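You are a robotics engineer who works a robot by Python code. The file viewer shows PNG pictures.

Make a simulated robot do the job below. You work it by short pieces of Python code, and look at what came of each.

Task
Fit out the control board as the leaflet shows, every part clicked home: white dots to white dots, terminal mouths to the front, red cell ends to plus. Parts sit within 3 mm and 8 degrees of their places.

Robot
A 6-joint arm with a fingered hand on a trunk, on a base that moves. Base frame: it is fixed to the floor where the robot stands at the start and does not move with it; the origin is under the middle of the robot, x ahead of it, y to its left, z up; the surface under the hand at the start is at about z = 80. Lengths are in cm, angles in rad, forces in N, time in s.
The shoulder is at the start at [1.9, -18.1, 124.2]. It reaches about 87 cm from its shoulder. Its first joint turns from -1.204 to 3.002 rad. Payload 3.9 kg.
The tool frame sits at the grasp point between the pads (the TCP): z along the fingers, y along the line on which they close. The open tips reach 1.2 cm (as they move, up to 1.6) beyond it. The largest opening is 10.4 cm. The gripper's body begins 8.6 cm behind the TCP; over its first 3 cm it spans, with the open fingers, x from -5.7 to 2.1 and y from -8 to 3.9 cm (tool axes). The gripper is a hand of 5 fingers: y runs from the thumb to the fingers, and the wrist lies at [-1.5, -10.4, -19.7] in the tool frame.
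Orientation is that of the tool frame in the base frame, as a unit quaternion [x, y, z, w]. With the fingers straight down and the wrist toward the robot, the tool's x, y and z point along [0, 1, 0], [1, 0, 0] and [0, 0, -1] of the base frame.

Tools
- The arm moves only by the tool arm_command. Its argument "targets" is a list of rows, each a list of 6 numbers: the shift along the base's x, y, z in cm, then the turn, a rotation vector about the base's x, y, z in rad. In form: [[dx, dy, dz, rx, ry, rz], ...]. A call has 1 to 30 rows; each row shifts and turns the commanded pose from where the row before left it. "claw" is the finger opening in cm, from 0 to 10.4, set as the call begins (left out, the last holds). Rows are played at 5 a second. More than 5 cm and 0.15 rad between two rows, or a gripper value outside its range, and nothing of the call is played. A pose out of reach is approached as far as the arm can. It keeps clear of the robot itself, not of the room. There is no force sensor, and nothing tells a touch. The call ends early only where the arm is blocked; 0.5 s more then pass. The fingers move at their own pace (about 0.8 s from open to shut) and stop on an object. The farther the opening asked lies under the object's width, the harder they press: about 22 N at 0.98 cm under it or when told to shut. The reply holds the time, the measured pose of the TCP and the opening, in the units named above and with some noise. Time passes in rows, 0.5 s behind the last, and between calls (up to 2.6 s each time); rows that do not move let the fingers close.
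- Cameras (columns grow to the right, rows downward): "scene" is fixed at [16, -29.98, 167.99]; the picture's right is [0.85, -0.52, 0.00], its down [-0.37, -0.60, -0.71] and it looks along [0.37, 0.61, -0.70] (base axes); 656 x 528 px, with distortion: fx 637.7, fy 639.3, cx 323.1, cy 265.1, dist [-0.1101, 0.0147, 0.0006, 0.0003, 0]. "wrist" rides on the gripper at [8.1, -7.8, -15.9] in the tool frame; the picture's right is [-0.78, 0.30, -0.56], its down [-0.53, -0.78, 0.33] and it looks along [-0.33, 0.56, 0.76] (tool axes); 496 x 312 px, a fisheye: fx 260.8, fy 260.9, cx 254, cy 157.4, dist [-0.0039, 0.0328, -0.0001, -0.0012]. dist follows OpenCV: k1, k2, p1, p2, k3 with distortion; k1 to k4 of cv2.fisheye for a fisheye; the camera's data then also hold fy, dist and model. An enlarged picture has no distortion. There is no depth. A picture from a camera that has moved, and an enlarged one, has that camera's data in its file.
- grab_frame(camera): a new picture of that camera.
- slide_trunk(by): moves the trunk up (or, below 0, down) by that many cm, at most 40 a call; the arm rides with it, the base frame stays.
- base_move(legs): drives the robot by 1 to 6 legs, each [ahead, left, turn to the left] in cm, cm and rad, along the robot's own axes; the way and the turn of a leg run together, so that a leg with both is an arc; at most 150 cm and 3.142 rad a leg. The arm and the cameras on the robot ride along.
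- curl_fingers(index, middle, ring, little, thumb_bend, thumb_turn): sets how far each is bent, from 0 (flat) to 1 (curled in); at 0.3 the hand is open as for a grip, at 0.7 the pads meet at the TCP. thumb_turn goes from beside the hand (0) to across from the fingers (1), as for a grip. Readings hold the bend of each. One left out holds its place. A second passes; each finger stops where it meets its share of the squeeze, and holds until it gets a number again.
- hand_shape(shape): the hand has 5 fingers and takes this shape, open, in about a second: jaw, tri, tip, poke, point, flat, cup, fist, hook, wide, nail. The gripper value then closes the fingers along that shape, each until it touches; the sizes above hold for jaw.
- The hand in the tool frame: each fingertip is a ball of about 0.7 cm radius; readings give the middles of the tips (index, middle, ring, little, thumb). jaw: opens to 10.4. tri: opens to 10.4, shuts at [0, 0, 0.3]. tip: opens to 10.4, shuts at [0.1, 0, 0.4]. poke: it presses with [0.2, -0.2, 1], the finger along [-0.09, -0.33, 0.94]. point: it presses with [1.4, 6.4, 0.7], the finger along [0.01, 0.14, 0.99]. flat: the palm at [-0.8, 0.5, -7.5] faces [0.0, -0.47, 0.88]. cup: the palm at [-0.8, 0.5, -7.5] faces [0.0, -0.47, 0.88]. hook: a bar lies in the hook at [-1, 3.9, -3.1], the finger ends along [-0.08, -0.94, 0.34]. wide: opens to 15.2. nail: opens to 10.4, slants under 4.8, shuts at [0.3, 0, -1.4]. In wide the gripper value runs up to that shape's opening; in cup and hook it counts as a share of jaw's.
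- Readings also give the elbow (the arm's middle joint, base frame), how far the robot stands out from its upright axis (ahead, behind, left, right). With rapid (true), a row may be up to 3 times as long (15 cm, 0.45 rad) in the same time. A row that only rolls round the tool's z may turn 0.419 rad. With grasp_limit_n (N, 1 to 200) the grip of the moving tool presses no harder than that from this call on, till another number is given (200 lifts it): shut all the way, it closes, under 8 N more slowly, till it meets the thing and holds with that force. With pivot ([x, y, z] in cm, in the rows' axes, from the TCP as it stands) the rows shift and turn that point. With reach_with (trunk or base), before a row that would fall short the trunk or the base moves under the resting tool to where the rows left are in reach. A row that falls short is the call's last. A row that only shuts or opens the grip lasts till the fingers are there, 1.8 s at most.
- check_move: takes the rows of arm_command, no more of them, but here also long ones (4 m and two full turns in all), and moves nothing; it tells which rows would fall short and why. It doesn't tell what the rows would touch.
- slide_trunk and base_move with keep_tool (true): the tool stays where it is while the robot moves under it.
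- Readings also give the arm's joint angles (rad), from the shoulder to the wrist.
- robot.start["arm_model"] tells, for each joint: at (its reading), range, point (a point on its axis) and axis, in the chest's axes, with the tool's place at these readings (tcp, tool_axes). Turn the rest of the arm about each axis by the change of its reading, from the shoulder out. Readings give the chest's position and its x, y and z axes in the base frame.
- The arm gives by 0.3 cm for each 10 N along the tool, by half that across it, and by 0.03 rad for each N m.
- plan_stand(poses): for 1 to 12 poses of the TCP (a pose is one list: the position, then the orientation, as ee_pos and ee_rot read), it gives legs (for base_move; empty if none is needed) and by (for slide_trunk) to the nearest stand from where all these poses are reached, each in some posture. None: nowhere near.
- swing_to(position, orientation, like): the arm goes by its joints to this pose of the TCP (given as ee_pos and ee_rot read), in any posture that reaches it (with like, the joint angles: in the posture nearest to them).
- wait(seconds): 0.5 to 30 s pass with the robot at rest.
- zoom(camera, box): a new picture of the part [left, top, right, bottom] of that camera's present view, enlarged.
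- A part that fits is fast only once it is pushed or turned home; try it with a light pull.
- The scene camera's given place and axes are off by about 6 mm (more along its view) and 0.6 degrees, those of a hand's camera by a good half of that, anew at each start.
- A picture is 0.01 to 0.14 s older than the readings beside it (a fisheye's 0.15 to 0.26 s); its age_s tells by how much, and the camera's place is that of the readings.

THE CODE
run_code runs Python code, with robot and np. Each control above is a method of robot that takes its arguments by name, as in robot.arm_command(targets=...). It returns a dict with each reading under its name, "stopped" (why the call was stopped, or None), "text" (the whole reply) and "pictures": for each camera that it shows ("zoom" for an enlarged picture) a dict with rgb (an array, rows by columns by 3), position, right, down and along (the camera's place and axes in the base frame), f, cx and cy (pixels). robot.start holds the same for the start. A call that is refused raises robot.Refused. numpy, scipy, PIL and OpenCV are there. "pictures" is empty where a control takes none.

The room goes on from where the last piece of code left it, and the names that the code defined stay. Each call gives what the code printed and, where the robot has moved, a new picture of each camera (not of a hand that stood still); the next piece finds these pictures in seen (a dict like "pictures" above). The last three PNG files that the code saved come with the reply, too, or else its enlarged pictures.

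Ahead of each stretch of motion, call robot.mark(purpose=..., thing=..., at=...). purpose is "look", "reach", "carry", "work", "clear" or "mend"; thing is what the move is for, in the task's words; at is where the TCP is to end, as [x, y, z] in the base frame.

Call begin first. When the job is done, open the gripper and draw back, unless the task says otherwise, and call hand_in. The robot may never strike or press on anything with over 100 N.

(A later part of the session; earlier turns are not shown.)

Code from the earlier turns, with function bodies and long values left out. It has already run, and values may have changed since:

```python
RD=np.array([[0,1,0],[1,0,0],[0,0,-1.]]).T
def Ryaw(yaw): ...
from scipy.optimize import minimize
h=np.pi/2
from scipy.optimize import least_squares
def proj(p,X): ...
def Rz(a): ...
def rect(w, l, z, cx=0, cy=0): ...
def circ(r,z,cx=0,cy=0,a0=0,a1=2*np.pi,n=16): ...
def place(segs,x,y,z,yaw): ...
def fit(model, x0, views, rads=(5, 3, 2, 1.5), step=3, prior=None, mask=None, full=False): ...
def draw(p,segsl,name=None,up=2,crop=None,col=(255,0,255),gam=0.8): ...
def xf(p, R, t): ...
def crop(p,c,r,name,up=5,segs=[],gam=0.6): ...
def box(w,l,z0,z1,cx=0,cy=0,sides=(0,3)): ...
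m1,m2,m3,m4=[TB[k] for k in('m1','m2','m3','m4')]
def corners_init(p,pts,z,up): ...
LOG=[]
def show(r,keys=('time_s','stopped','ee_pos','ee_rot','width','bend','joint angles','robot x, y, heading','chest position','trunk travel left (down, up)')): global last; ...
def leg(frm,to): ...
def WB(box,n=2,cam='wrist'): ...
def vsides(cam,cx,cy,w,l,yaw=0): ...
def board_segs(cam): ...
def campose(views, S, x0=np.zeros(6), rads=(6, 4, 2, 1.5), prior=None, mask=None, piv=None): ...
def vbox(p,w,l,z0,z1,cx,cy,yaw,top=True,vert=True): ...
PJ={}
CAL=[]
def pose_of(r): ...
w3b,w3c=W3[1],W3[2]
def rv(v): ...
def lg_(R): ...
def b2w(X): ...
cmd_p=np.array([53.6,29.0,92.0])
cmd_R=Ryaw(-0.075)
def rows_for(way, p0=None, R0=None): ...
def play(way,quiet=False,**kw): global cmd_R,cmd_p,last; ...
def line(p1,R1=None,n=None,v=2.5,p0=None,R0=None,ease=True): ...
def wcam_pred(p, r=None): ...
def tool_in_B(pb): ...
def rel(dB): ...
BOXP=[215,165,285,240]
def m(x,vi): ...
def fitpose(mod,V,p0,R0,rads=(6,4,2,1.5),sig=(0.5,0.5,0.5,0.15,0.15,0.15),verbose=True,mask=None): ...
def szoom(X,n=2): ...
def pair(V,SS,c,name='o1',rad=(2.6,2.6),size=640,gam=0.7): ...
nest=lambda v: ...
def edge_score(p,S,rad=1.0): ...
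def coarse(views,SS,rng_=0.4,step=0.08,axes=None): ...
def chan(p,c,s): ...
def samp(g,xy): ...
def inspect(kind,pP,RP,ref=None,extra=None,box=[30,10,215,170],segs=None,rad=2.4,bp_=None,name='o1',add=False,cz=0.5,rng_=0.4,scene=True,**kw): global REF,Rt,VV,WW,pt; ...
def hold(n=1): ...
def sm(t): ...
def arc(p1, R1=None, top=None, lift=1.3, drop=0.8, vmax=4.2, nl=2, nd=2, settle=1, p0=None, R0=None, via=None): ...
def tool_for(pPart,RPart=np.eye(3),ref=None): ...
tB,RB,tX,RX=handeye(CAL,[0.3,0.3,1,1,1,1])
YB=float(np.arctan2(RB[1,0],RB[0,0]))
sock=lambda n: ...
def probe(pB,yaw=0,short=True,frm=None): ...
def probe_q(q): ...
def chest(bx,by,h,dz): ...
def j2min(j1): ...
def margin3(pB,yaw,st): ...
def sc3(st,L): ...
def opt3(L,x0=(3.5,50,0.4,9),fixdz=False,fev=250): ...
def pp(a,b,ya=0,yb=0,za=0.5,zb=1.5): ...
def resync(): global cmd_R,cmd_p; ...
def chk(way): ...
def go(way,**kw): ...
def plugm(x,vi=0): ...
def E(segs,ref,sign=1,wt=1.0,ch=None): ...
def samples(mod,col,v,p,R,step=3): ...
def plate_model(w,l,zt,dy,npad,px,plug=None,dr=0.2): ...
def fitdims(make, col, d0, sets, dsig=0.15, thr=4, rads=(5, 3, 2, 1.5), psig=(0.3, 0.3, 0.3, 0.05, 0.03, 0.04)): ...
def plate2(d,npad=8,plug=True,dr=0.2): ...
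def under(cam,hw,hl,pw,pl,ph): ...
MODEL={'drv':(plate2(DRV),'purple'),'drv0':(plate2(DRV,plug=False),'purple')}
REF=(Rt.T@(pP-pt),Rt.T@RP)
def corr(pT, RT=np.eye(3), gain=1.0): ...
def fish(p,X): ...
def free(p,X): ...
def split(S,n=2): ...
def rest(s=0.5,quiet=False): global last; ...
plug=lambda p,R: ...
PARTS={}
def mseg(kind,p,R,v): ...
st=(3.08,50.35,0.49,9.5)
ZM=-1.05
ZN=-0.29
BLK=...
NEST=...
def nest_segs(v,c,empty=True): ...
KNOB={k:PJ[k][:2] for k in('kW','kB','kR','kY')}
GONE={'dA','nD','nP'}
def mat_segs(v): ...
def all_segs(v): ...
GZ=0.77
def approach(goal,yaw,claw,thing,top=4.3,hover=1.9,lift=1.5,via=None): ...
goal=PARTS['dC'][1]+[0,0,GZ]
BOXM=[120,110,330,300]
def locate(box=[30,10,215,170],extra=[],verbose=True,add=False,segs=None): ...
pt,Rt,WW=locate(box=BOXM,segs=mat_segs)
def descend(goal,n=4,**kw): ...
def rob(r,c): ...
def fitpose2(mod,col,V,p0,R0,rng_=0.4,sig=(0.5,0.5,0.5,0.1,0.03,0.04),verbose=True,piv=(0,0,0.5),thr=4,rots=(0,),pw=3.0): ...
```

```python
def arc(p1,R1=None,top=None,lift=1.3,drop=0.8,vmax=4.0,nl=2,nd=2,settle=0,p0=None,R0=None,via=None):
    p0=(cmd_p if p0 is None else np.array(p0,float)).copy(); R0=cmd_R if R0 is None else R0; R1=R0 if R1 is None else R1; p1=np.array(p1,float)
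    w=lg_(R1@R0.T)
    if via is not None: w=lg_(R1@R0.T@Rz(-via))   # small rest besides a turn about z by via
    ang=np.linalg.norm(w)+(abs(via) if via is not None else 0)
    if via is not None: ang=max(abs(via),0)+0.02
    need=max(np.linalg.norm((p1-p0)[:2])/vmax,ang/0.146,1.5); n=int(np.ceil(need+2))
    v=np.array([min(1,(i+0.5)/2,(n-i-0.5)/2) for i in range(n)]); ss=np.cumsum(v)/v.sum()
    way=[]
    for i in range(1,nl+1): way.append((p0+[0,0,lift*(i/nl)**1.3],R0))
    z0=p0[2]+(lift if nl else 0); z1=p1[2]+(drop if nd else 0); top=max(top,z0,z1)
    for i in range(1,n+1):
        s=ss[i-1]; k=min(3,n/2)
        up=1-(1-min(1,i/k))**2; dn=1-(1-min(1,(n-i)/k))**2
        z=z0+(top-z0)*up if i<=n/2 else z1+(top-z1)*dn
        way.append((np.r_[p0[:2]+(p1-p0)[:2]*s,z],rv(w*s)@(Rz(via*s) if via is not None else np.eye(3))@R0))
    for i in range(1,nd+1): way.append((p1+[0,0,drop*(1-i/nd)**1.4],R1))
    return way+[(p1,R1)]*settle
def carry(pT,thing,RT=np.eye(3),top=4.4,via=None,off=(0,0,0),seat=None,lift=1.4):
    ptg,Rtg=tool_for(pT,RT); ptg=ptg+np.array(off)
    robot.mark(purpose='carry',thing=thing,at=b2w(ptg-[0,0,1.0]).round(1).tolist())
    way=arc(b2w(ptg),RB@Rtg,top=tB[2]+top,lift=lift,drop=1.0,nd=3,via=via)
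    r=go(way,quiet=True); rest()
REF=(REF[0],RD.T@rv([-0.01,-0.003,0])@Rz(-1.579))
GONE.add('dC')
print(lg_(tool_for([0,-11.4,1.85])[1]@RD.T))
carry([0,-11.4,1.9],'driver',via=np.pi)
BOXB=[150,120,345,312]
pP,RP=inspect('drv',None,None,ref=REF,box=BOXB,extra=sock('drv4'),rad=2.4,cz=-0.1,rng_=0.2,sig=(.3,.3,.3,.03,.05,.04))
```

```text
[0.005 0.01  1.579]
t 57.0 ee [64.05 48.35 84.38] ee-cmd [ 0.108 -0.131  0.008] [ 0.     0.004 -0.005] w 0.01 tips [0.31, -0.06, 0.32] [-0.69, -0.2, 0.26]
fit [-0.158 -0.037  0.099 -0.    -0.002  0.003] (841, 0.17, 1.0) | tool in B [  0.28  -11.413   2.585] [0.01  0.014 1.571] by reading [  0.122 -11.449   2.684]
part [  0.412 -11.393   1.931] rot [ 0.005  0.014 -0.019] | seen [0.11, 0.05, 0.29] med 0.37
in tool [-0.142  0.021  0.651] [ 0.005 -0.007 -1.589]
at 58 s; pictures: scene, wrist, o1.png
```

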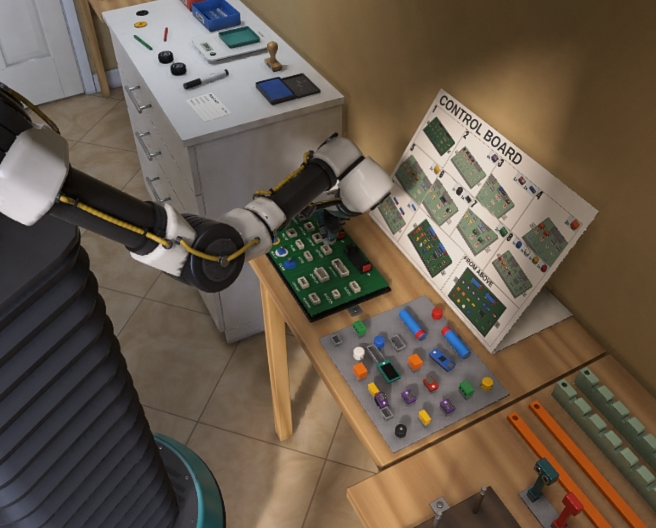

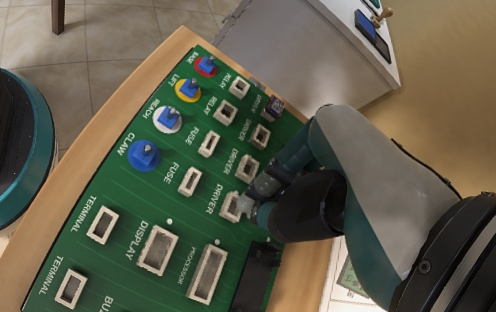

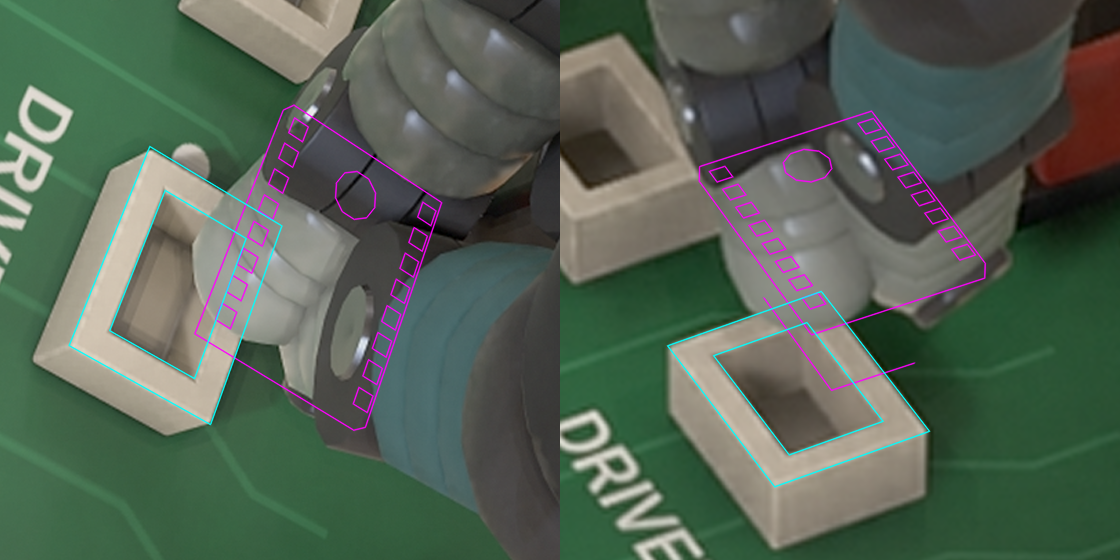

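```python
s7=szoom([-8.6,-47,0],n=3)
_=draw(s7,[np.array(nest_segs(s7,NEST['dC']))],'o1',up=3,crop=(150,100,520,430),gam=0.6)
print(LOG[-2]['text'])
```

```text
time_s: 56.4
ee_pos: [64.04, 48.35, 84.37]
ee_rot: [0.037, 0.999, -0.001, -0.007]
width: 0.01
shape: tip
bend: [0.71, 0.93, 0.95, 0.96, 0.7, 1.0]
fingertips: [[0.31, -0.06, 0.32], [-0.89, -0.41, -4.71], [-2.51, -0.68, -5.57], [-3.63, -0.81, -6.05], [-0.69, -0.2, 0.26]]
joint angles: [0.522, 0.34, 0.0, 1.103, 0.888, -1.398, -1.182]
elbow: [33.99, 33.84, 108.06]
joints allow a turn about the tool's z of: [3.142, -0.349]
trunk travel left (down, up): [-44.1, 1.6]
robot x, y, heading: [3.08, 50.35, 0.488]
stands out: [59.4, 29.9, 29.1, 45.4]
chest position: [0.88, 48.65, 133.81]
chest axes: [[0.8826, 0.4702, -0.0023], [-0.4702, 0.8826, 0.0029], [0.0034, -0.0015, 1.0]]
at 60 s; pictures: o1.png
```

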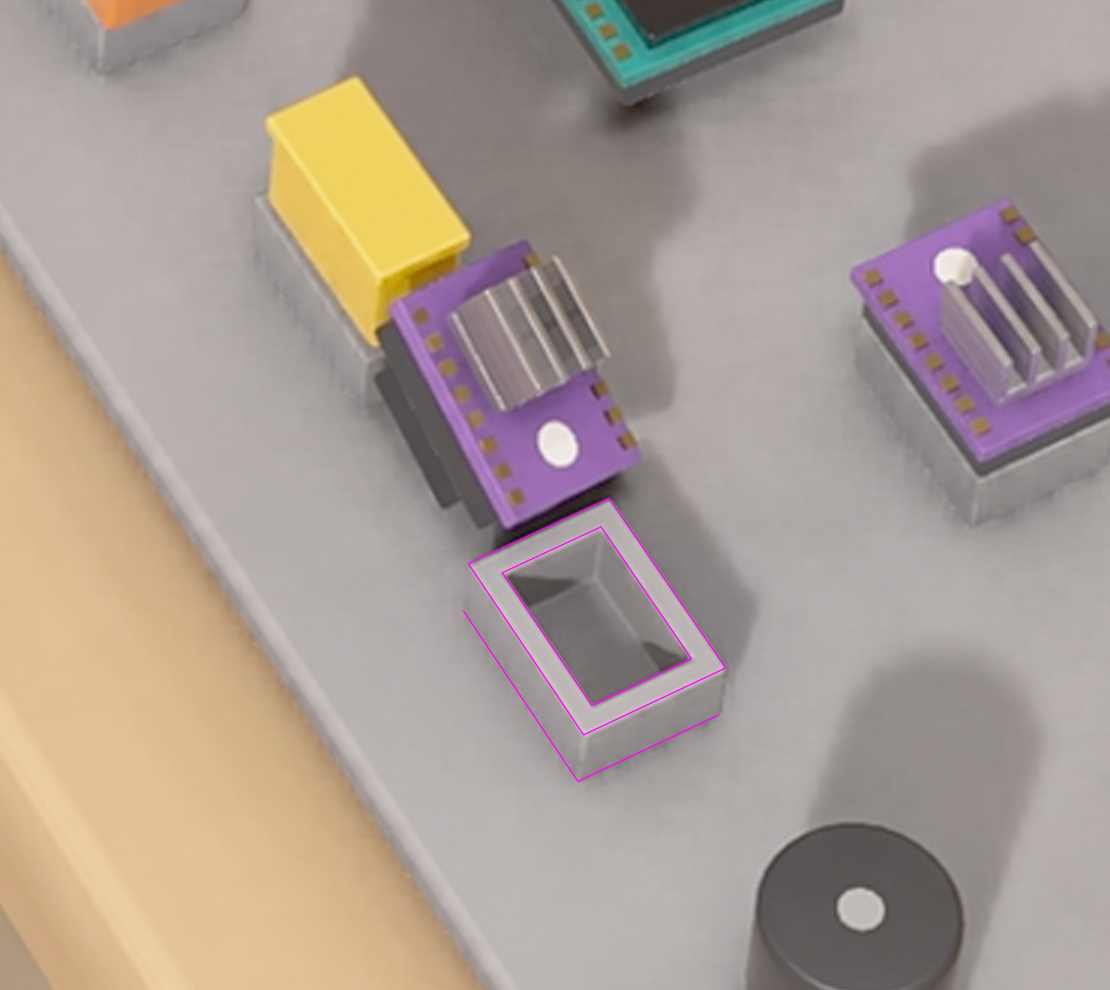

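```python
def pnp(v,pts3,pts2,p0,R0,prior=None):
    def res(x):
        r=(proj(v,np.array(pts3)@(rv(x[3:])@R0).T+x[:3])-pts2).ravel()
        return r if prior is None else np.r_[r,prior(x[:3],rv(x[3:])@R0)]
    s=least_squares(res,np.r_[p0,0,0,0]); return s.x[:3],rv(s.x[3:])@R0,np.abs(s.fun).max()
P2=(np.array([(390,305),(527,240),(641,455),(513,520),(558,443),(445,508),(375,375)])+0.5)/3-0.5+[150,100]
P3=[(0.825,-1.075,.66),(-0.825,-1.075,.66),(-0.825,1.075,.66),(0.825,1.075,.66),(0,0.657,.69),(0.4,0.65,-0.72),(0.4,-0.65,-0.72)]
PLUGC=np.array([(sx*0.4,sy*0.65,-0.72) for sx in(-1,1) for sy in(-1,1)])
for zl in(-1.05,-0.8):
    p,R,e=pnp(s7,P3,P2,[-8.3,-46.2,-0.3],rv([0,0.4,0])@Rz(np.pi),prior=lambda p,R:((PLUGC@R.T+p)[:,2].min()-zl)*30); print(p,lg_(R@Rz(np.pi)),e)
    p,R,SS=fitpose2(*MODEL['drv'],[s7],p,R,rng_=0,sig=(.05,.05,.05,.1,.1,.1))
    print('header bottom corners',np.array(rect(1.45,1.95,-0.05))[:,0]@R.T+p)
    if zl<-1: pF,RF=p,R; S0=SS[0]
_=crop(s7,pF,60,'o1',up=7,segs=[S0])
```

```text
[ -8.467 -46.05   -0.051] [0.424 0.276 0.113] 1.162578101658653
part [ -8.498 -46.058  -0.041] rot [0.437 0.343 0.129] | seen [0.76, 1.0] med 0.28
header bottom corners [[ -7.887 -45.02    0.125]
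 [ -7.79  -46.773  -0.723]
 [ -9.145 -47.056  -0.292]
 [ -9.242 -45.303   0.556]]
[ -8.565 -46.185   0.198] [0.423 0.276 0.113] 1.0555372964311118
part [ -8.596 -46.192   0.209] rot [0.437 0.343 0.128] | seen [0.76, 1.0] med 0.26
header bottom corners [[ -7.983 -45.155   0.375]
 [ -7.888 -46.909  -0.473]
 [ -9.244 -47.19   -0.042]
 [ -9.338 -45.437   0.806]]
at 60 s; pictures: o1.png
```

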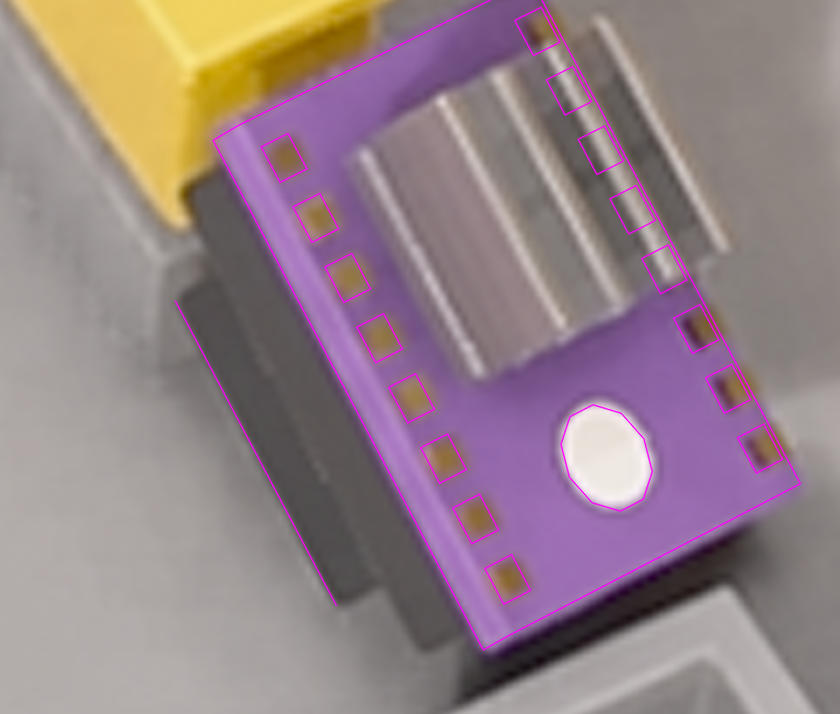

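```python
for pB in [(-8.3,-46.3,3.0),(-8.3,-46.3,0.5),(-8.3,-44,4)]: print([np.round(v,2) for v in margin3(pB,0,st)])
robot.mark(purpose='mend',thing='driver',at=b2w([-8.3,-46.3,0.6]).round(1).tolist())
way=arc(b2w([-8.3,-46.3,2.9]),Ryaw(YB+0.1),top=tB[2]+4.0,lift=0.8,nl=1,drop=0.7,nd=2)
r=go(way,claw=2.8); rest()
pt,Rt,WW=locate(box=BOXM,segs=mat_segs,extra=[[195,165,275,245]])
pair([WW[1],s7],[[mseg('drv0',pF,RF,v)] for v in (WW[1],s7)],pF+[0,0,.3],rad=(2.6,2.6),gam=0.6)
```

```text
[np.float64(0.28), np.float64(0.07), array([-0.88,  1.2 ,  0.  ,  1.67, -0.01, -0.45,  1.66])]
[np.float64(0.45), np.float64(0.16), array([-0.7 ,  1.  ,  0.  ,  1.63,  0.14, -0.5 ,  1.29])]
[np.float64(0.29), np.float64(0.07), array([-0.86,  1.21,  0.  ,  1.75,  0.03, -0.53,  1.63])]
Traceback (most recent call last):
  File "code68", line 5, in <module>
    r=go(way,claw=2.8); rest()
  File "code47", line 9, in go
    chk(way); r=play(way,**kw)
    ~~~^^^^^
  File "code47", line 7, in chk
    if s: raise RuntimeError(s)
          ^^^^^^^^^^^^^^^^^^^^^
RuntimeError: row 13 (row 13: the arm can't take that pose from this posture; short by 1.3 cm and 0.052 rad; another posture of the arm reaches the last pose; with reach_with the robot looks for a place from which the rows are in reach)
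at 61 s; pictures: scene, wrist
```

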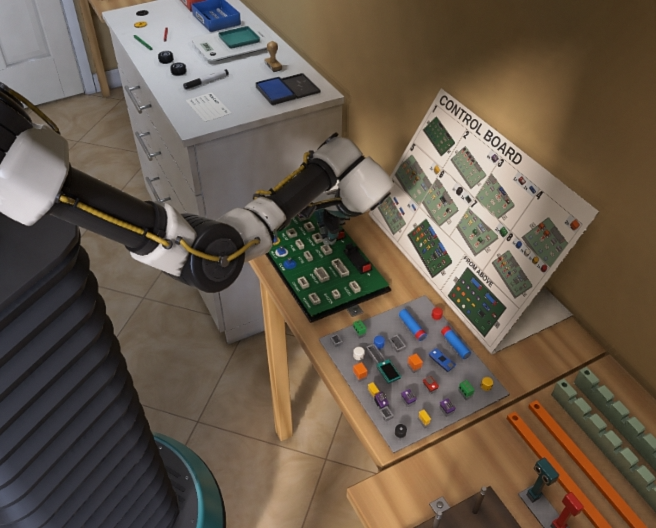

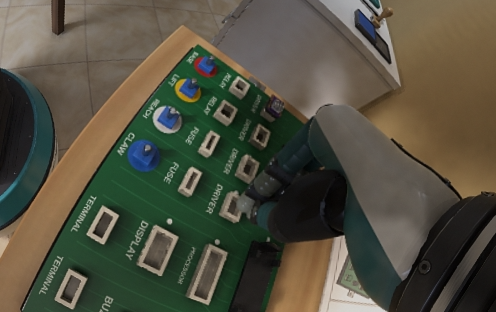

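```python
def pk(a,y=0,z=(0.5,3.5)): return [((a[0],a[1],zz),y) for zz in z]
L=pk((-8.3,-46.3))+pk((-8.3,-46.3),0.15)+pk((1.5,-32),h)+pk((1.5,-32),-h)+pk((0,-3.8),0,(1.5,3.8))+pk((0,-11.4),0,(1.5,3.8))+pk((-4.1,-47.7))+pk((.4,-52.1))+pk((4.8,-44.1),0.2)
Lr=pk((.4,-47.3),-h)+pk((0,-22.8),h,(1.5,3.8))
for x0 in [(2,48,0.44,9),(0,42,0.5,9)]:
    print(opt3(L,x0,True),opt3(L+Lr,x0,True))
for st_ in [(3.08,50.35,0.43,9.5),(2,48,0.44,9.5)]: print(st_,[round(float(min(3*m[0],m[1])),2) for m in [margin3(p,y,st_) for p,y in L+Lr]])
```

```text
(array([ 3.3 , 34.92,  0.61,  9.5 ]), np.float64(0.205)) (array([ 3.3 , 34.92,  0.61,  9.5 ]), np.float64(0.205))
(array([ 2.27, 41.11,  0.52,  9.5 ]), np.float64(0.184)) (array([ 2.27, 41.11,  0.52,  9.5 ]), np.float64(0.184))
(3.08, 50.35, 0.43, 9.5) [0.22, 0.14, 0.19, 0.11, 0.07, 0.15, 0.21, 0.26, 0.19, 0.16, 0.39, 0.41, 0.24, 0.2, 0.21, 0.2, 0.24, 0.26, 0.23, 0.27, 0.22, 0.25]
(2, 48, 0.44, 9.5) [0.26, 0.19, 0.23, 0.16, 0.04, 0.14, 0.17, 0.23, 0.22, 0.19, 0.37, 0.4, 0.27, 0.24, 0.23, 0.23, 0.25, 0.27, 0.22, 0.26, 0.2, 0.24]
at 61 s; pictures: none, as the robot has not moved
```

```python
robot.mark(purpose='mend',thing='driver',at=b2w([-8.3,-46.3,0.6]).round(1).tolist())
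r=go(line(rel([0,0,1.8]),n=2),claw=2.8,quiet=True)
def drive(to,**kw):
    frm=last['robot x, y, heading']; r=robot.base_move(legs=[leg(frm,to)],**kw); show(r,('time_s','stopped','ee_pos','robot x, y, heading','chest position')); resync(); return r
r=drive((3.3,35,0.61))
way=arc(b2w([-8.3,-46.3,2.9]),Ryaw(YB+0.1),top=cmd_p[2],nl=0,drop=0.7,nd=2)
r=go(way); rest()
pt,Rt,WW=locate(box=BOXM,segs=mat_segs,extra=[[195,165,275,245]])
pair([WW[1],s7],[[mseg('drv0',pF,RF,v)] for v in (WW[1],s7)],pF+[0,0,.3],rad=(2.6,2.6),gam=0.6)
```

```text
{'time_s': 63.9, 'stopped': None, 'ee_pos': [64.14, 40.71, 86.14], 'robot x, y, heading': [3.58, 35.32, 0.613], 'chest position': [1.41, 33.04, 133.82]}
t 68.0 rows 15 ee [53.   14.34 84.66] ee-cmd [0.022 0.092 0.07 ] [-0.004  0.001 -0.001] w 2.87 tips [0.01, 2.12, 0.41] [0.0, -2.21, 0.26] chest z 133.74
t 68.5 ee [52.96 14.33 84.65] ee-cmd [-0.018  0.082  0.06 ] [-0.004  0.001 -0.001] w 2.87 tips [0.01, 2.12, 0.41] [0.0, -2.21, 0.26]
fit [-0. -0. -0. -0.  0.  0.] (506, 0.83, 0.47) | tool in B [ -8.325 -46.22    2.96 ] [-0.005  0.001  0.099] by reading [ -8.325 -46.22    2.96 ]
at 68 s; pictures: scene, wrist, o1.png
```

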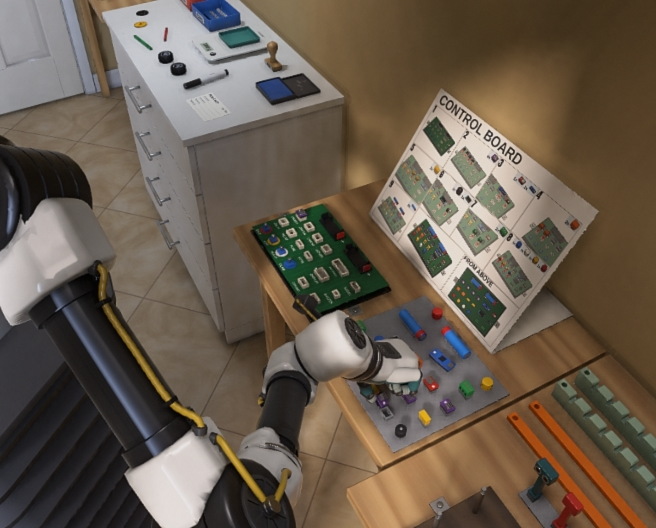

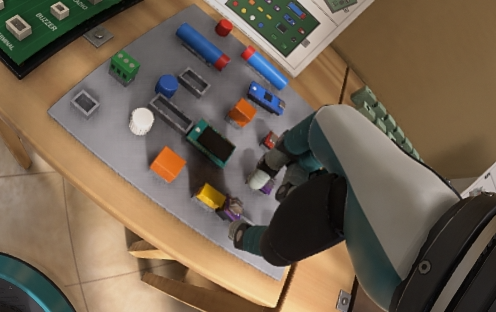

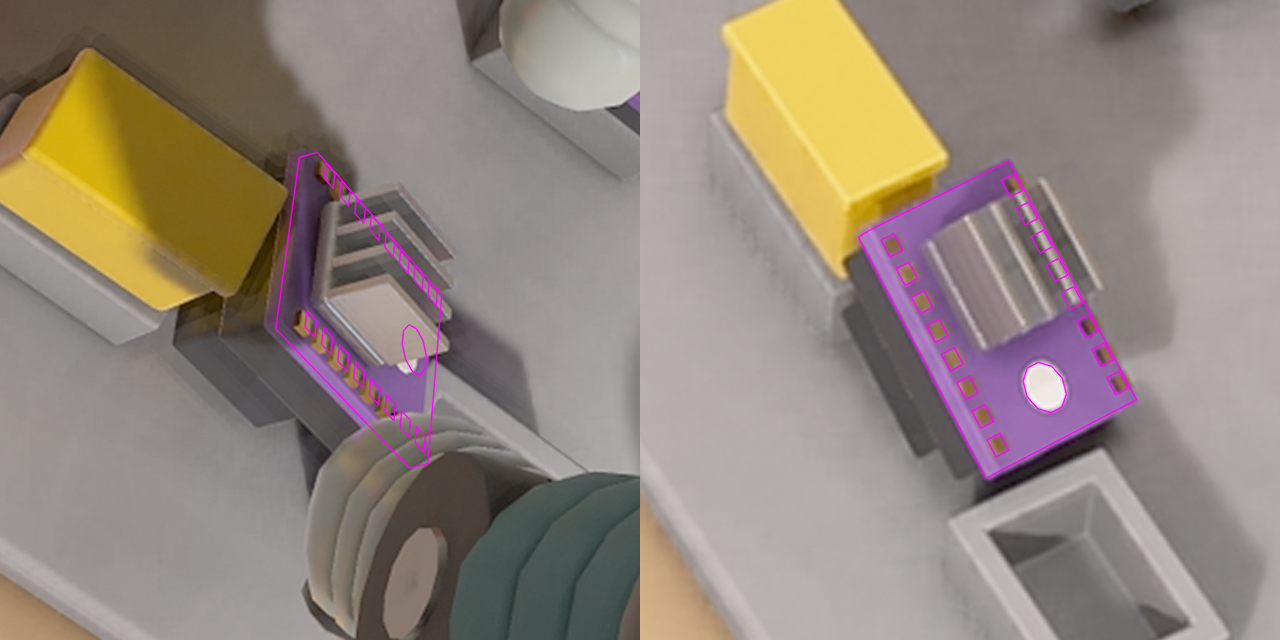

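```python
_coarse=coarse
def coarse(*a,**k): return _coarse(*a,**k)+[0.011,0.012,0.013]
BOXM=[70,50,300,250]
pt,Rt,WW=locate(box=BOXM,segs=mat_segs,extra=[[195,165,275,245]])
VV=[WW[1],s7]
pF,RF,SS=fitpose2(*MODEL['drv0'],VV,pF,RF,rng_=0.2,sig=(.3,.3,.3,.1,.1,.1))
for nm,(w_,l_,z_) in dict(pcb=(1.65,2.15,0.66),header=(1.45,1.95,-0.06),plug=(0.8,1.3,-0.7)).items(): print(nm,(np.array(rect(w_,l_,z_))[:,0]@RF.T+pF).round(2).tolist())
print(RF)
ex=lambda v: np.array(box(1.45,1.95,-0.06,0.49,sides=(0,1,2,3))[4:8]+rect(0.8,1.3,-0.7))@RF.T+pF
pair(VV,[[SS[i],ex(v),np.array(nest_segs(v,NEST['dC']))] for i,v in enumerate(VV)],pF+[0,0,.3],rad=(2.3,2.3),gam=0.6)
```

```text
fit [ 0.003  0.007 -0.001 -0.002  0.003  0.003] (799, 0.29, 0.76) | tool in B [ -8.327 -46.227   2.962] [-0.003 -0.003  0.097] by reading [ -8.325 -46.22    2.96 ]
part [ -8.459 -46.023  -0.146] rot [0.428 0.325 0.135] | seen [0.42, 0.71] med 0.45
pcb [[-7.53, -45.15, 0.65], [-7.4, -47.08, -0.27], [-8.95, -47.41, 0.19], [-9.08, -45.47, 1.11]]
header [[-7.86, -44.98, 0.02], [-7.74, -46.74, -0.82], [-9.1, -47.02, -0.41], [-9.22, -45.26, 0.42]]
plug [[-8.36, -45.09, -0.58], [-8.28, -46.26, -1.14], [-9.03, -46.42, -0.91], [-9.11, -45.25, -0.36]]
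[[-0.94   0.061  0.337]
 [-0.196 -0.902 -0.385]
 [ 0.28  -0.427  0.86 ]]
at 68 s; pictures: o1.png
```

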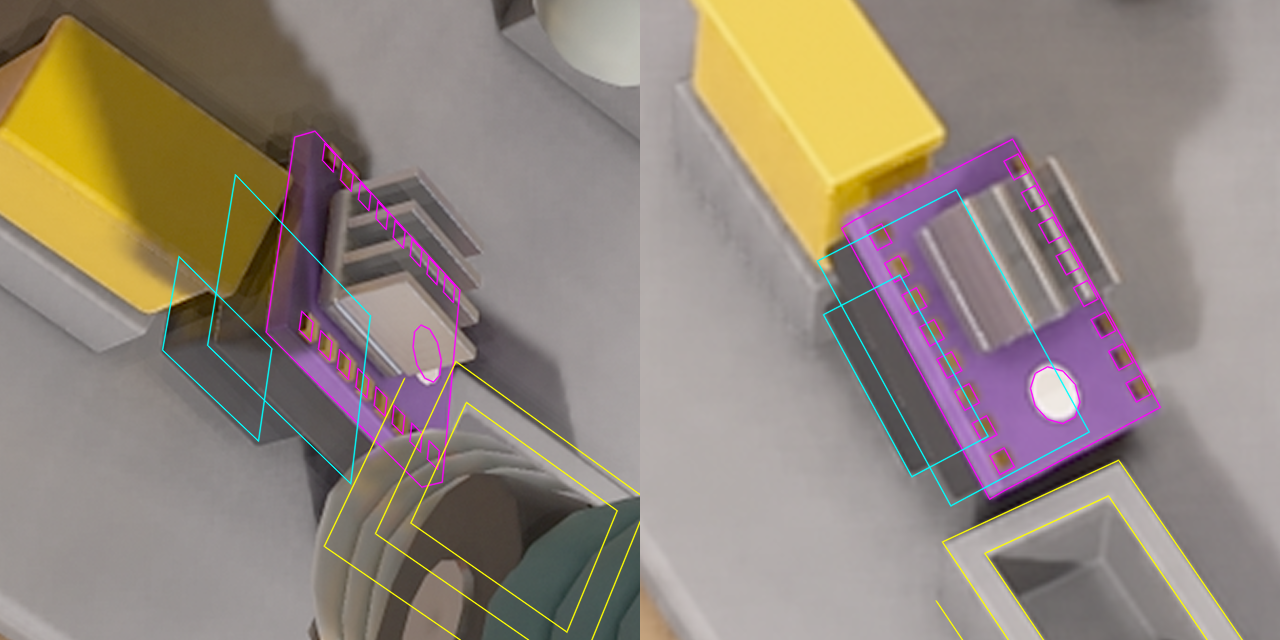

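```python
Rg=Rz(0.205)@rv([0,0.22,0])@RD
G=pF+RF@[0,0,0.29]; goal=G-Rg@[0,0,0.35]; print(G,goal,[goal+Rg@np.array(t) for t in([0,1.95,0.41],[0,-2.0,0.28])])
def tool_cmd(pB,RBt):
    # commanded pose that brings the tool from its seen pose (pt,Rt) to (pB,RBt)
    return cmd_p+RB@(np.array(pB)-pt), RB@RBt@Rt.T@RB.T@cmd_R
p1,R1=tool_cmd(goal-Rg@[0,0,1.3],Rg); p2,_=tool_cmd(goal,Rg)
way=line(p1,R1,n=3)+line(p2,R1,n=3,p0=p1,R0=R1)
r=go(way,claw=2.45); rest()
pP,RP=inspect('drv0',pF,RF,box=BOXM,segs=mat_segs,rng_=0.1,rad=2.6,sig=(.1,.1,.1,.05,.05,.05))
print('tool - goal',pt-goal,'tips in part',[RP.T@(pt+Rt@np.array(last['fingertips'][i])-pP) for i in(0,4)])
```

```text
[ -8.361 -46.135   0.103] [ -8.286 -46.119   0.445] [array([ -6.511, -45.75 ,  -0.381]), array([-10.257, -46.529,   0.608])]
t 69.9 rows 6 ee [53.23 14.43 82.1 ] ee-cmd [0.203 0.076 0.027] [ 0.    -0.004  0.003] w 2.11 tips [0.06, 1.94, 0.35] [0.01, -2.06, 0.23] chest z 133.74
t 70.4 ee [53.22 14.43 82.1 ] ee-cmd [0.193 0.076 0.027] [ 0.    -0.007  0.001] w 2.11 tips [0.06, 1.94, 0.35] [0.01, -2.06, 0.23]
fit [ 0.197 -0.091 -0.083 -0.003 -0.002  0.001] (771, 0.19, 0.75) | tool in B [ -8.269 -46.01    0.494] [-0.017  0.217  0.207] by reading [ -8.072 -46.101   0.41 ]
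part [ -8.441 -46.031  -0.127] rot [0.421 0.347 0.119] | seen [0.5, 0.68] med 0.28
in tool [ 0.011 -0.035  0.644] [ 0.136 -0.699  3.024]
tool - goal [0.017 0.109 0.049] tips in part [array([-1.938, -0.278,  0.395]), array([ 2.055, -0.071,  0.215])]
at 70 s; pictures: scene, wrist, o1.png
```

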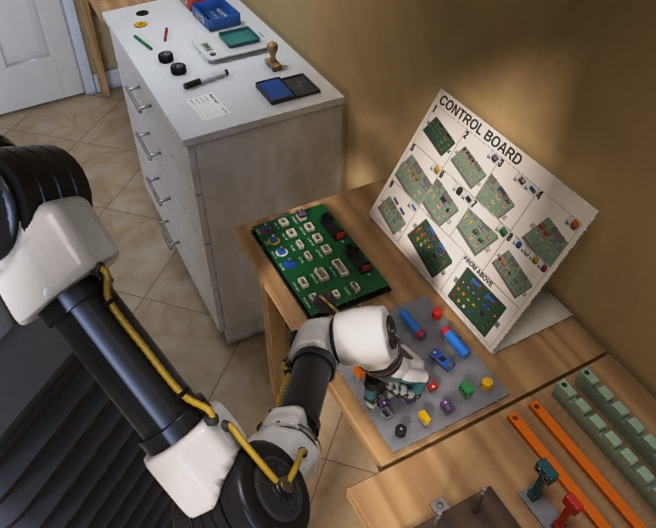

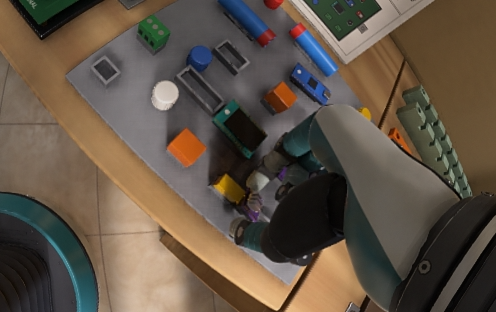

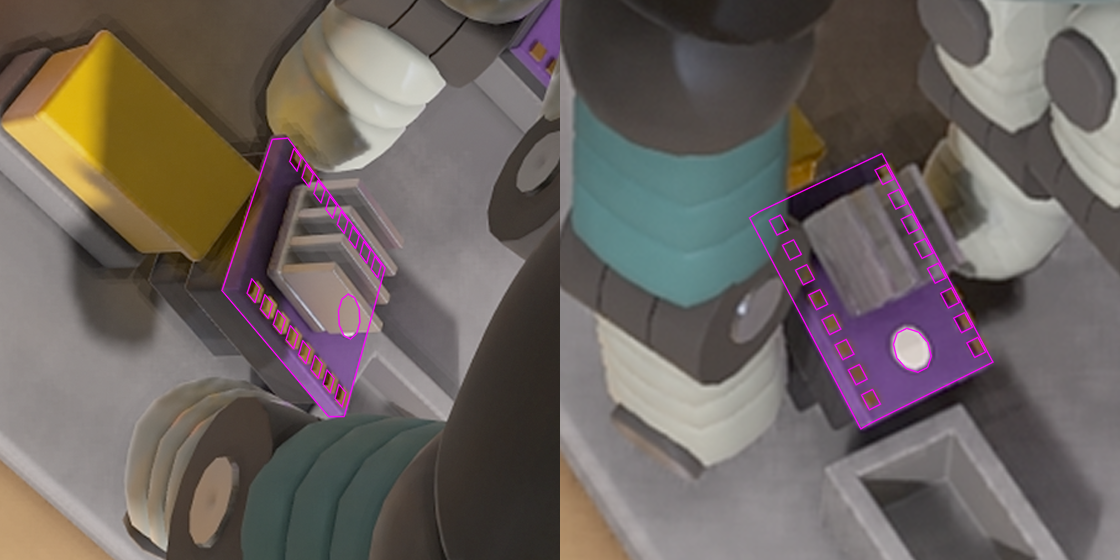

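```python
r=play(hold(1),claw=0,grasp_limit_n=4)
ax=RP[:,2]
r=go([(rel(ax*0.3),cmd_R),(rel(ax*0.7),cmd_R),(rel(ax*1.0),cmd_R)]); rest()
pP,RP=inspect('drv0',None,None,ref=REF,box=BOXM,segs=mat_segs,rng_=0.3,rad=2.6,sig=(.3,.3,.3,.15,.1,.1))
print('tips in part',[RP.T@(pt+Rt@np.array(last['fingertips'][i])-pP) for i in(0,4)])
```

```text
t 71.6 rows 1 ee [53.19 14.49 81.99] ee-cmd [ 0.163  0.136 -0.083] [ 0.001 -0.003  0.001] w 1.23 tips [-0.05, 1.42, 0.38] [-0.03, -1.32, 0.34] chest z 133.74
t 72.5 rows 3 ee [53.65 13.95 82.97] ee-cmd [0.299 0.002 0.043] [-0.001 -0.003  0.003] w 1.23 tips [0.1, 1.41, 0.42] [-0.03, -1.32, 0.34] chest z 133.74
t 73.0 ee [53.63 13.96 82.96] ee-cmd [0.279 0.012 0.033] [ 0.    -0.004  0.003] w 1.23 tips [0.1, 1.41, 0.42] [-0.03, -1.32, 0.34]
fit [ 0.317 -0.073 -0.02  -0.003 -0.     0.003] (786, 0.2, 0.82) | tool in B [ -7.944 -46.464   1.291] [-0.017  0.218  0.207] by reading [ -7.628 -46.538   1.271]
part [ -7.949 -46.458   0.856] rot [0.442 0.322 0.16 ] | seen [0.32, 0.54] med 0.24
in tool [0.004 0.09  0.425] [-0.093  0.724 -3.047]
tips in part [array([-1.319, -0.096,  0.04 ]), array([1.413, 0.001, 0.007])]
at 73 s; pictures: scene, wrist, o1.png
```

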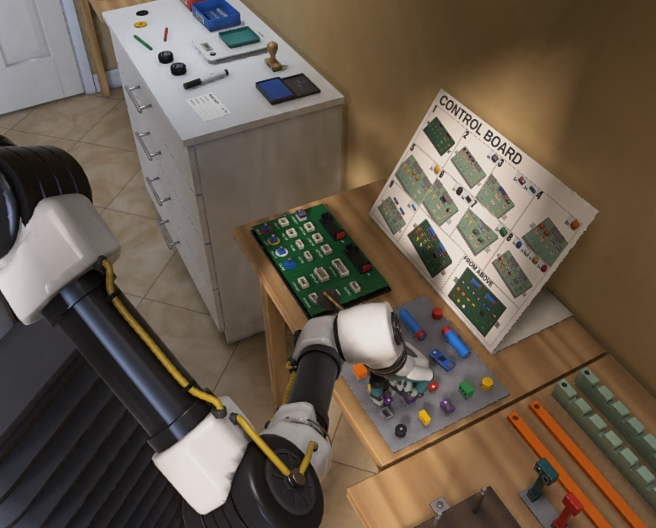

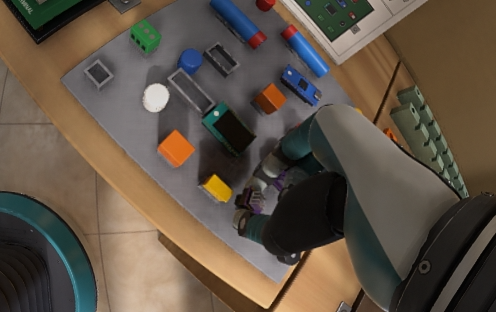

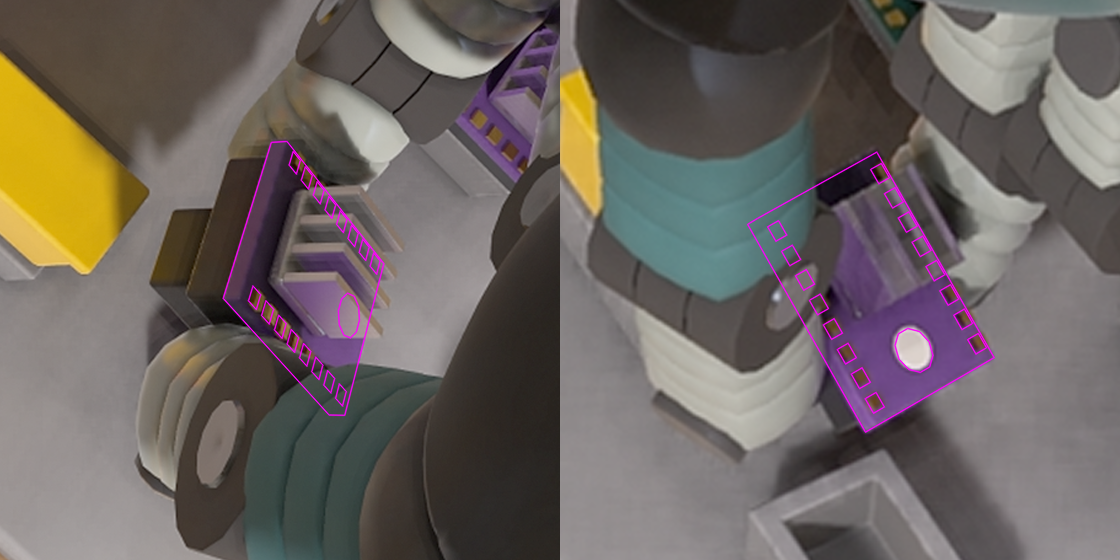

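```python
SPOT=np.array([1.3,-32.3,-0.38]); RS=Rz(1.5*np.pi)
ptg,Rtg=tool_for(SPOT+[0,0,0.7],RS); print(ptg,Rtg)
robot.mark(purpose='mend',thing='driver',at=b2w(ptg-[0,0,0.7]).round(1).tolist())
way=arc(b2w(ptg),RB@Rtg,top=tB[2]+3.6,lift=1.2,nl=1,drop=1.2,nd=3); print(len(way))
r=go(way); rest()
BOXS=[60,60,345,312]
pP,RP=inspect('drv0',None,None,ref=REF,box=BOXS,segs=all_segs,rng_=0.2,rad=3,sig=(.3,.3,.3,.1,.1,.1))
print('tilt',RP[:,2],'yaw',np.arctan2(RP[1,0],RP[0,0]),'tips in part',[RP.T@(pt+Rt@np.array(last['fingertips'][i])-pP) for i in(0,4)])
```

```text
[  1.113 -32.414   0.695] [[-0.893 -0.006  0.45 ]
 [ 0.022  0.998  0.056]
 [-0.449  0.06  -0.891]]
17
t 77.4 rows 17 ee [63.67 27.41 82.36] ee-cmd [ 0.241  0.038 -0.026] [-0.001 -0.002 -0.004] w 1.2 tips [0.05, 1.31, 0.4] [-0.03, -1.32, 0.34] chest z 133.84
t 77.9 ee [63.67 27.41 82.38] ee-cmd [ 0.241  0.038 -0.006] [-0.001 -0.004 -0.004] w 1.2 tips [0.05, 1.31, 0.4] [-0.03, -1.32, 0.34]
fit [ 0.053 -0.003 -0.052  0.005  0.001  0.   ] (1066, 0.31, 0.8) | tool in B [  1.298 -32.355   0.742] [-0.328 -0.411  1.528] by reading [  1.351 -32.357   0.69 ]
part [  1.454 -32.005   0.436] rot [-0.019 -0.013 -1.599] | seen [0.29, 0.0] med 0.13
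in tool [0.008 0.332 0.36 ] [ 0.124 -0.736  3.039]
tilt [0.004 0.02  1.   ] yaw -1.5990069632255748 tips in part [array([-0.978, -0.049,  0.017]), array([ 1.649,  0.075, -0.087])]
at 78 s; pictures: scene, wrist, o1.png
```

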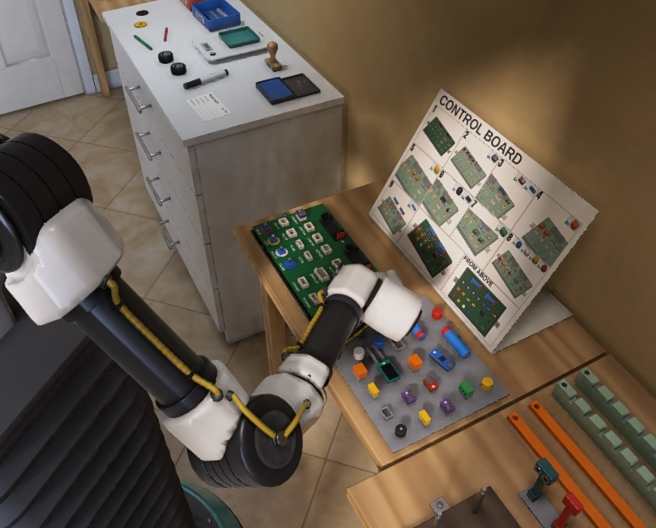

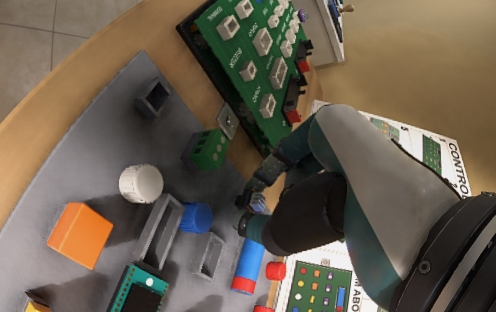

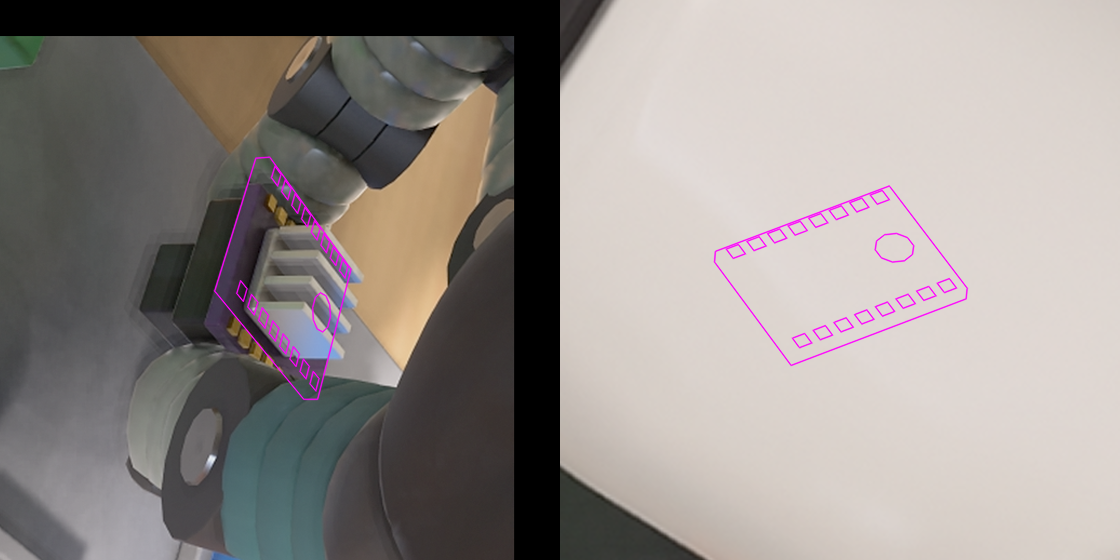

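```python
REF=(np.array([0.004,0.09,0.425]),RD.T@rv([-0.093,0.724,-3.047]))
pP=pt+Rt@REF[0]; RP=Rt@REF[1]
pP,RP,SS=fitpose2(*MODEL['drv0'],VV[:1],pP,RP,rng_=0,sig=(.05,.05,.05,.05,.05,.05),thr=2)
print(RP[:,2],Rt.T@(pP-pt))
ex=lambda v: np.array(rect(1.45,1.95,-0.06)+rect(0.8,1.3,-0.7))@RP.T+pP
pair(VV[:1],[[SS[0],ex(0)]],pP+[0,0,.3],rad=(2,),gam=0.5)
```

```text
part [  1.525 -32.296   0.385] rot [-0.006 -0.004 -1.579] | seen [0.35] med 0.21
[0.002 0.006 1.   ] [-0.039  0.039  0.424]
at 78 s; pictures: o1.png
```

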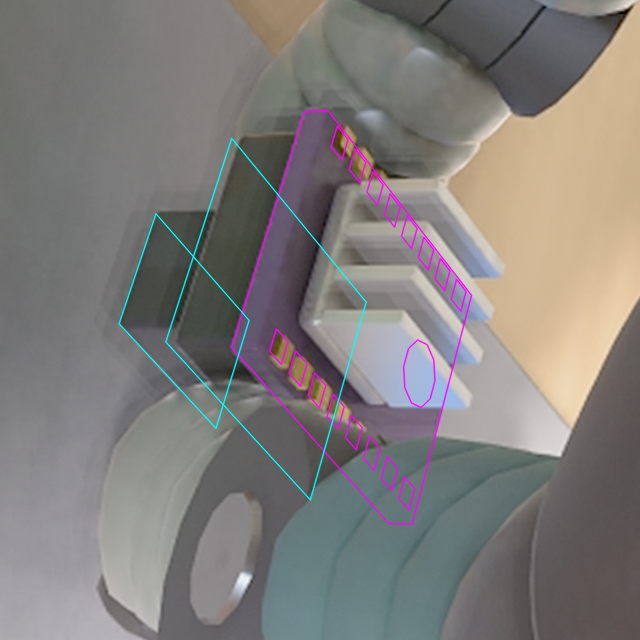

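```python
r=go([(rel([0,0,-0.35]),cmd_R),(rel([0,0,-0.62]),cmd_R),(rel([0,0,-0.76]),cmd_R),(rel([0,0,-0.76]),cmd_R)])
r=play(hold(2),claw=2.5); rest()
pt,Rt,WW=locate(box=BOXS,segs=all_segs,extra=[BOXP])
pP,RP,SS=fitpose2(*MODEL['drv0'],WW[1:],[1.52,-32.3,-0.38],RS,rng_=0.1,sig=(.1,.1,.04,.05,.05,.05),thr=2)
pair(WW[1:],[[SS[0],ex(0)]],pP+[0,0,.3],rad=(2.4,),gam=0.5)
```

```text
t 78.9 rows 4 ee [63.56 27.54 81.79] ee-cmd [0.132 0.168 0.164] [-0.002 -0.006 -0.002] w 1.04 tips [0.05, 1.31, 0.4] [-0.03, -1.32, 0.34] chest z 133.79
t 80.5 rows 2 ee [63.62 27.44 81.85] ee-cmd [0.192 0.068 0.224] [-0.002 -0.008 -0.002] w 2.79 tips [0.04, 1.95, 0.32] [-0.12, -2.34, 0.34] chest z 133.79
t 81.0 ee [63.64 27.39 81.88] ee-cmd [0.212 0.018 0.254] [-0.002 -0.01  -0.004] w 2.65 tips [0.04, 1.95, 0.32] [-0.09, -2.22, 0.3]
fit [ 0.003 -0.06  -0.015  0.007 -0.    -0.001] (1051, 0.31, 0.81) | tool in B [  1.319 -32.32    0.204] [-0.333 -0.414  1.529] by reading [  1.323 -32.38    0.19 ]
part [  1.468 -32.138  -0.369] rot [ 0.003 -0.016 -1.581] | seen [0.55] med 0.18
at 81 s; pictures: scene, wrist, o1.png
```

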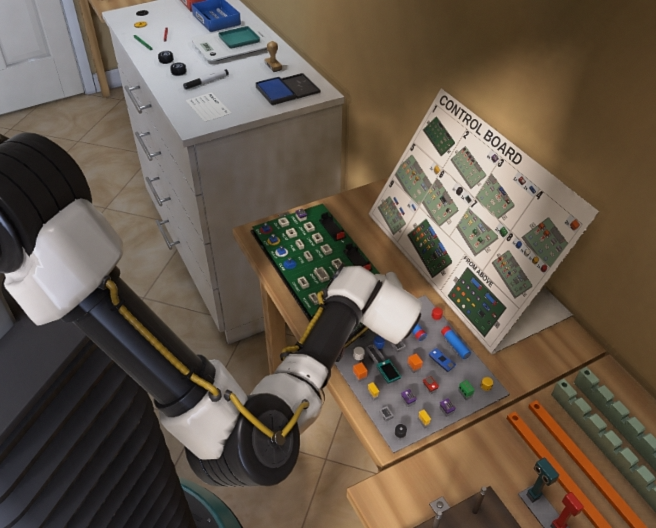

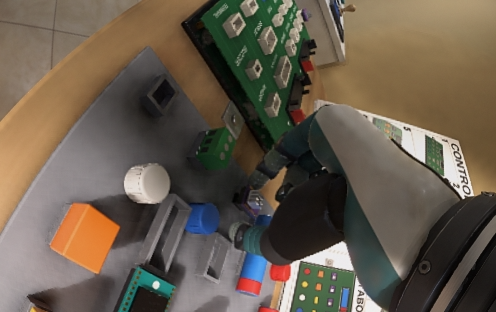

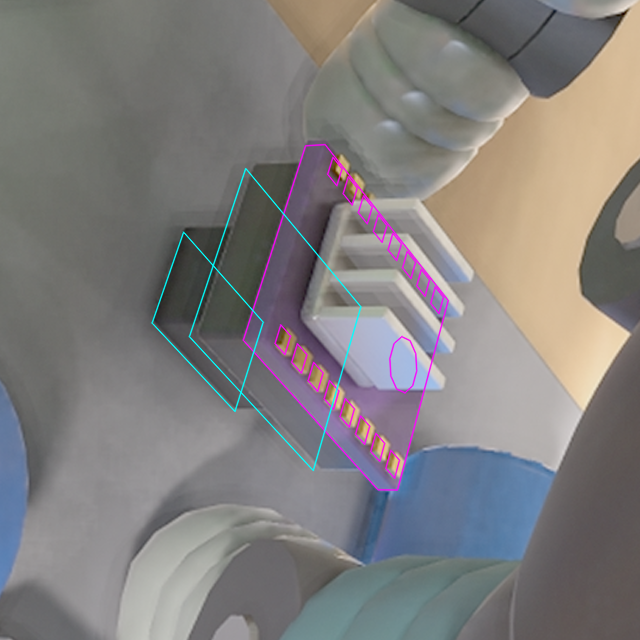

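```python
pS=pP.copy(); pS[2]=-0.38
TILT=rv([-0.035,0,0])
def approach(goal,yaw,claw,thing,top=4.3,hover=1.9,lift=1.5,via=None,purpose='reach',tilt=TILT,nl=2,drop=1.0,nd=3,side=(0,0,0)):
    goal=np.array(goal,float)
    robot.mark(purpose=purpose,thing=thing,at=b2w(goal).round(1).tolist())
    way=arc(b2w(goal+[0,0,hover]),Ryaw(YB+yaw)@tilt,top=tB[2]+top,lift=lift,drop=drop,nd=nd,nl=nl,via=via)
    r=go(way,claw=claw,quiet=True); rest()
def arc_split(way):
    return way
goal=pS+[0,0,0.24+0.35]
robot.mark(purpose='mend',thing='driver',at=b2w(goal).round(1).tolist())
p0=rel([0,0.1,2.6]); R1=Ryaw(YB-h)@TILT; p1=b2w(goal+[0,0,2.0])
n=24; v=np.array([min(1,(i+0.5)/2,(n-i-0.5)/2) for i in range(n)]); ss=np.cumsum(v)/v.sum()
w=lg_(cmd_R.T@Rz(np.pi)@R1)
way=[(rel([0,0.1,0.7]),cmd_R),(rel([0,0.1,1.8]),cmd_R)]+[(p0+(p1+[0,0,0.6]-p0)*s+[0,0,0.3*np.sin(np.pi*s)],Rz(-np.pi*s)@cmd_R@rv(w*s)) for s in ss]+[(p1+[0,0,0.25],R1),(p1,R1)]
print(max(np.linalg.norm(r_[3:]) for r_ in rows_for(way)[0]),len(way))
r=go(way,claw=2.9); rest()
pt,Rt,WW=locate(box=BOXS,segs=all_segs,extra=[[195,165,275,245]])
pP,RP,SS=fitpose2(*MODEL['drv0'],WW[1:],pS,RS,rng_=0.2,sig=(.2,.2,.01,.02,.02,.05),thr=3)
pair(WW[1:],[[SS[0],ex(0)]],pP+[0,0,.3],rad=(2.4,),gam=0.5)
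```

```text
0.14363128110297382 28
t 87.5 rows 28 ee [64.   27.68 83.93] ee-cmd [0.196 0.06  0.03 ] [0.001 0.005 0.001] w 2.93 tips [0.03, 2.15, 0.41] [-0.04, -2.29, 0.31] chest z 133.82
t 88.0 ee [64.01 27.68 83.93] ee-cmd [0.206 0.06  0.03 ] [0.001 0.005 0.001] w 2.93 tips [0.03, 2.15, 0.41] [-0.04, -2.29, 0.31]
fit [ 0.073  0.058  0.065  0.002 -0.001  0.003] (324, 0.22, 0.86) | tool in B [  1.595 -32.119   2.174] [-0.033 -0.024 -1.573] by reading [  1.669 -32.062   2.24 ]
part [  1.387 -32.12   -0.379] rot [-0.014  0.006 -1.577] | seen [0.5] med 0.36
at 88 s; pictures: scene, wrist, o1.png
```

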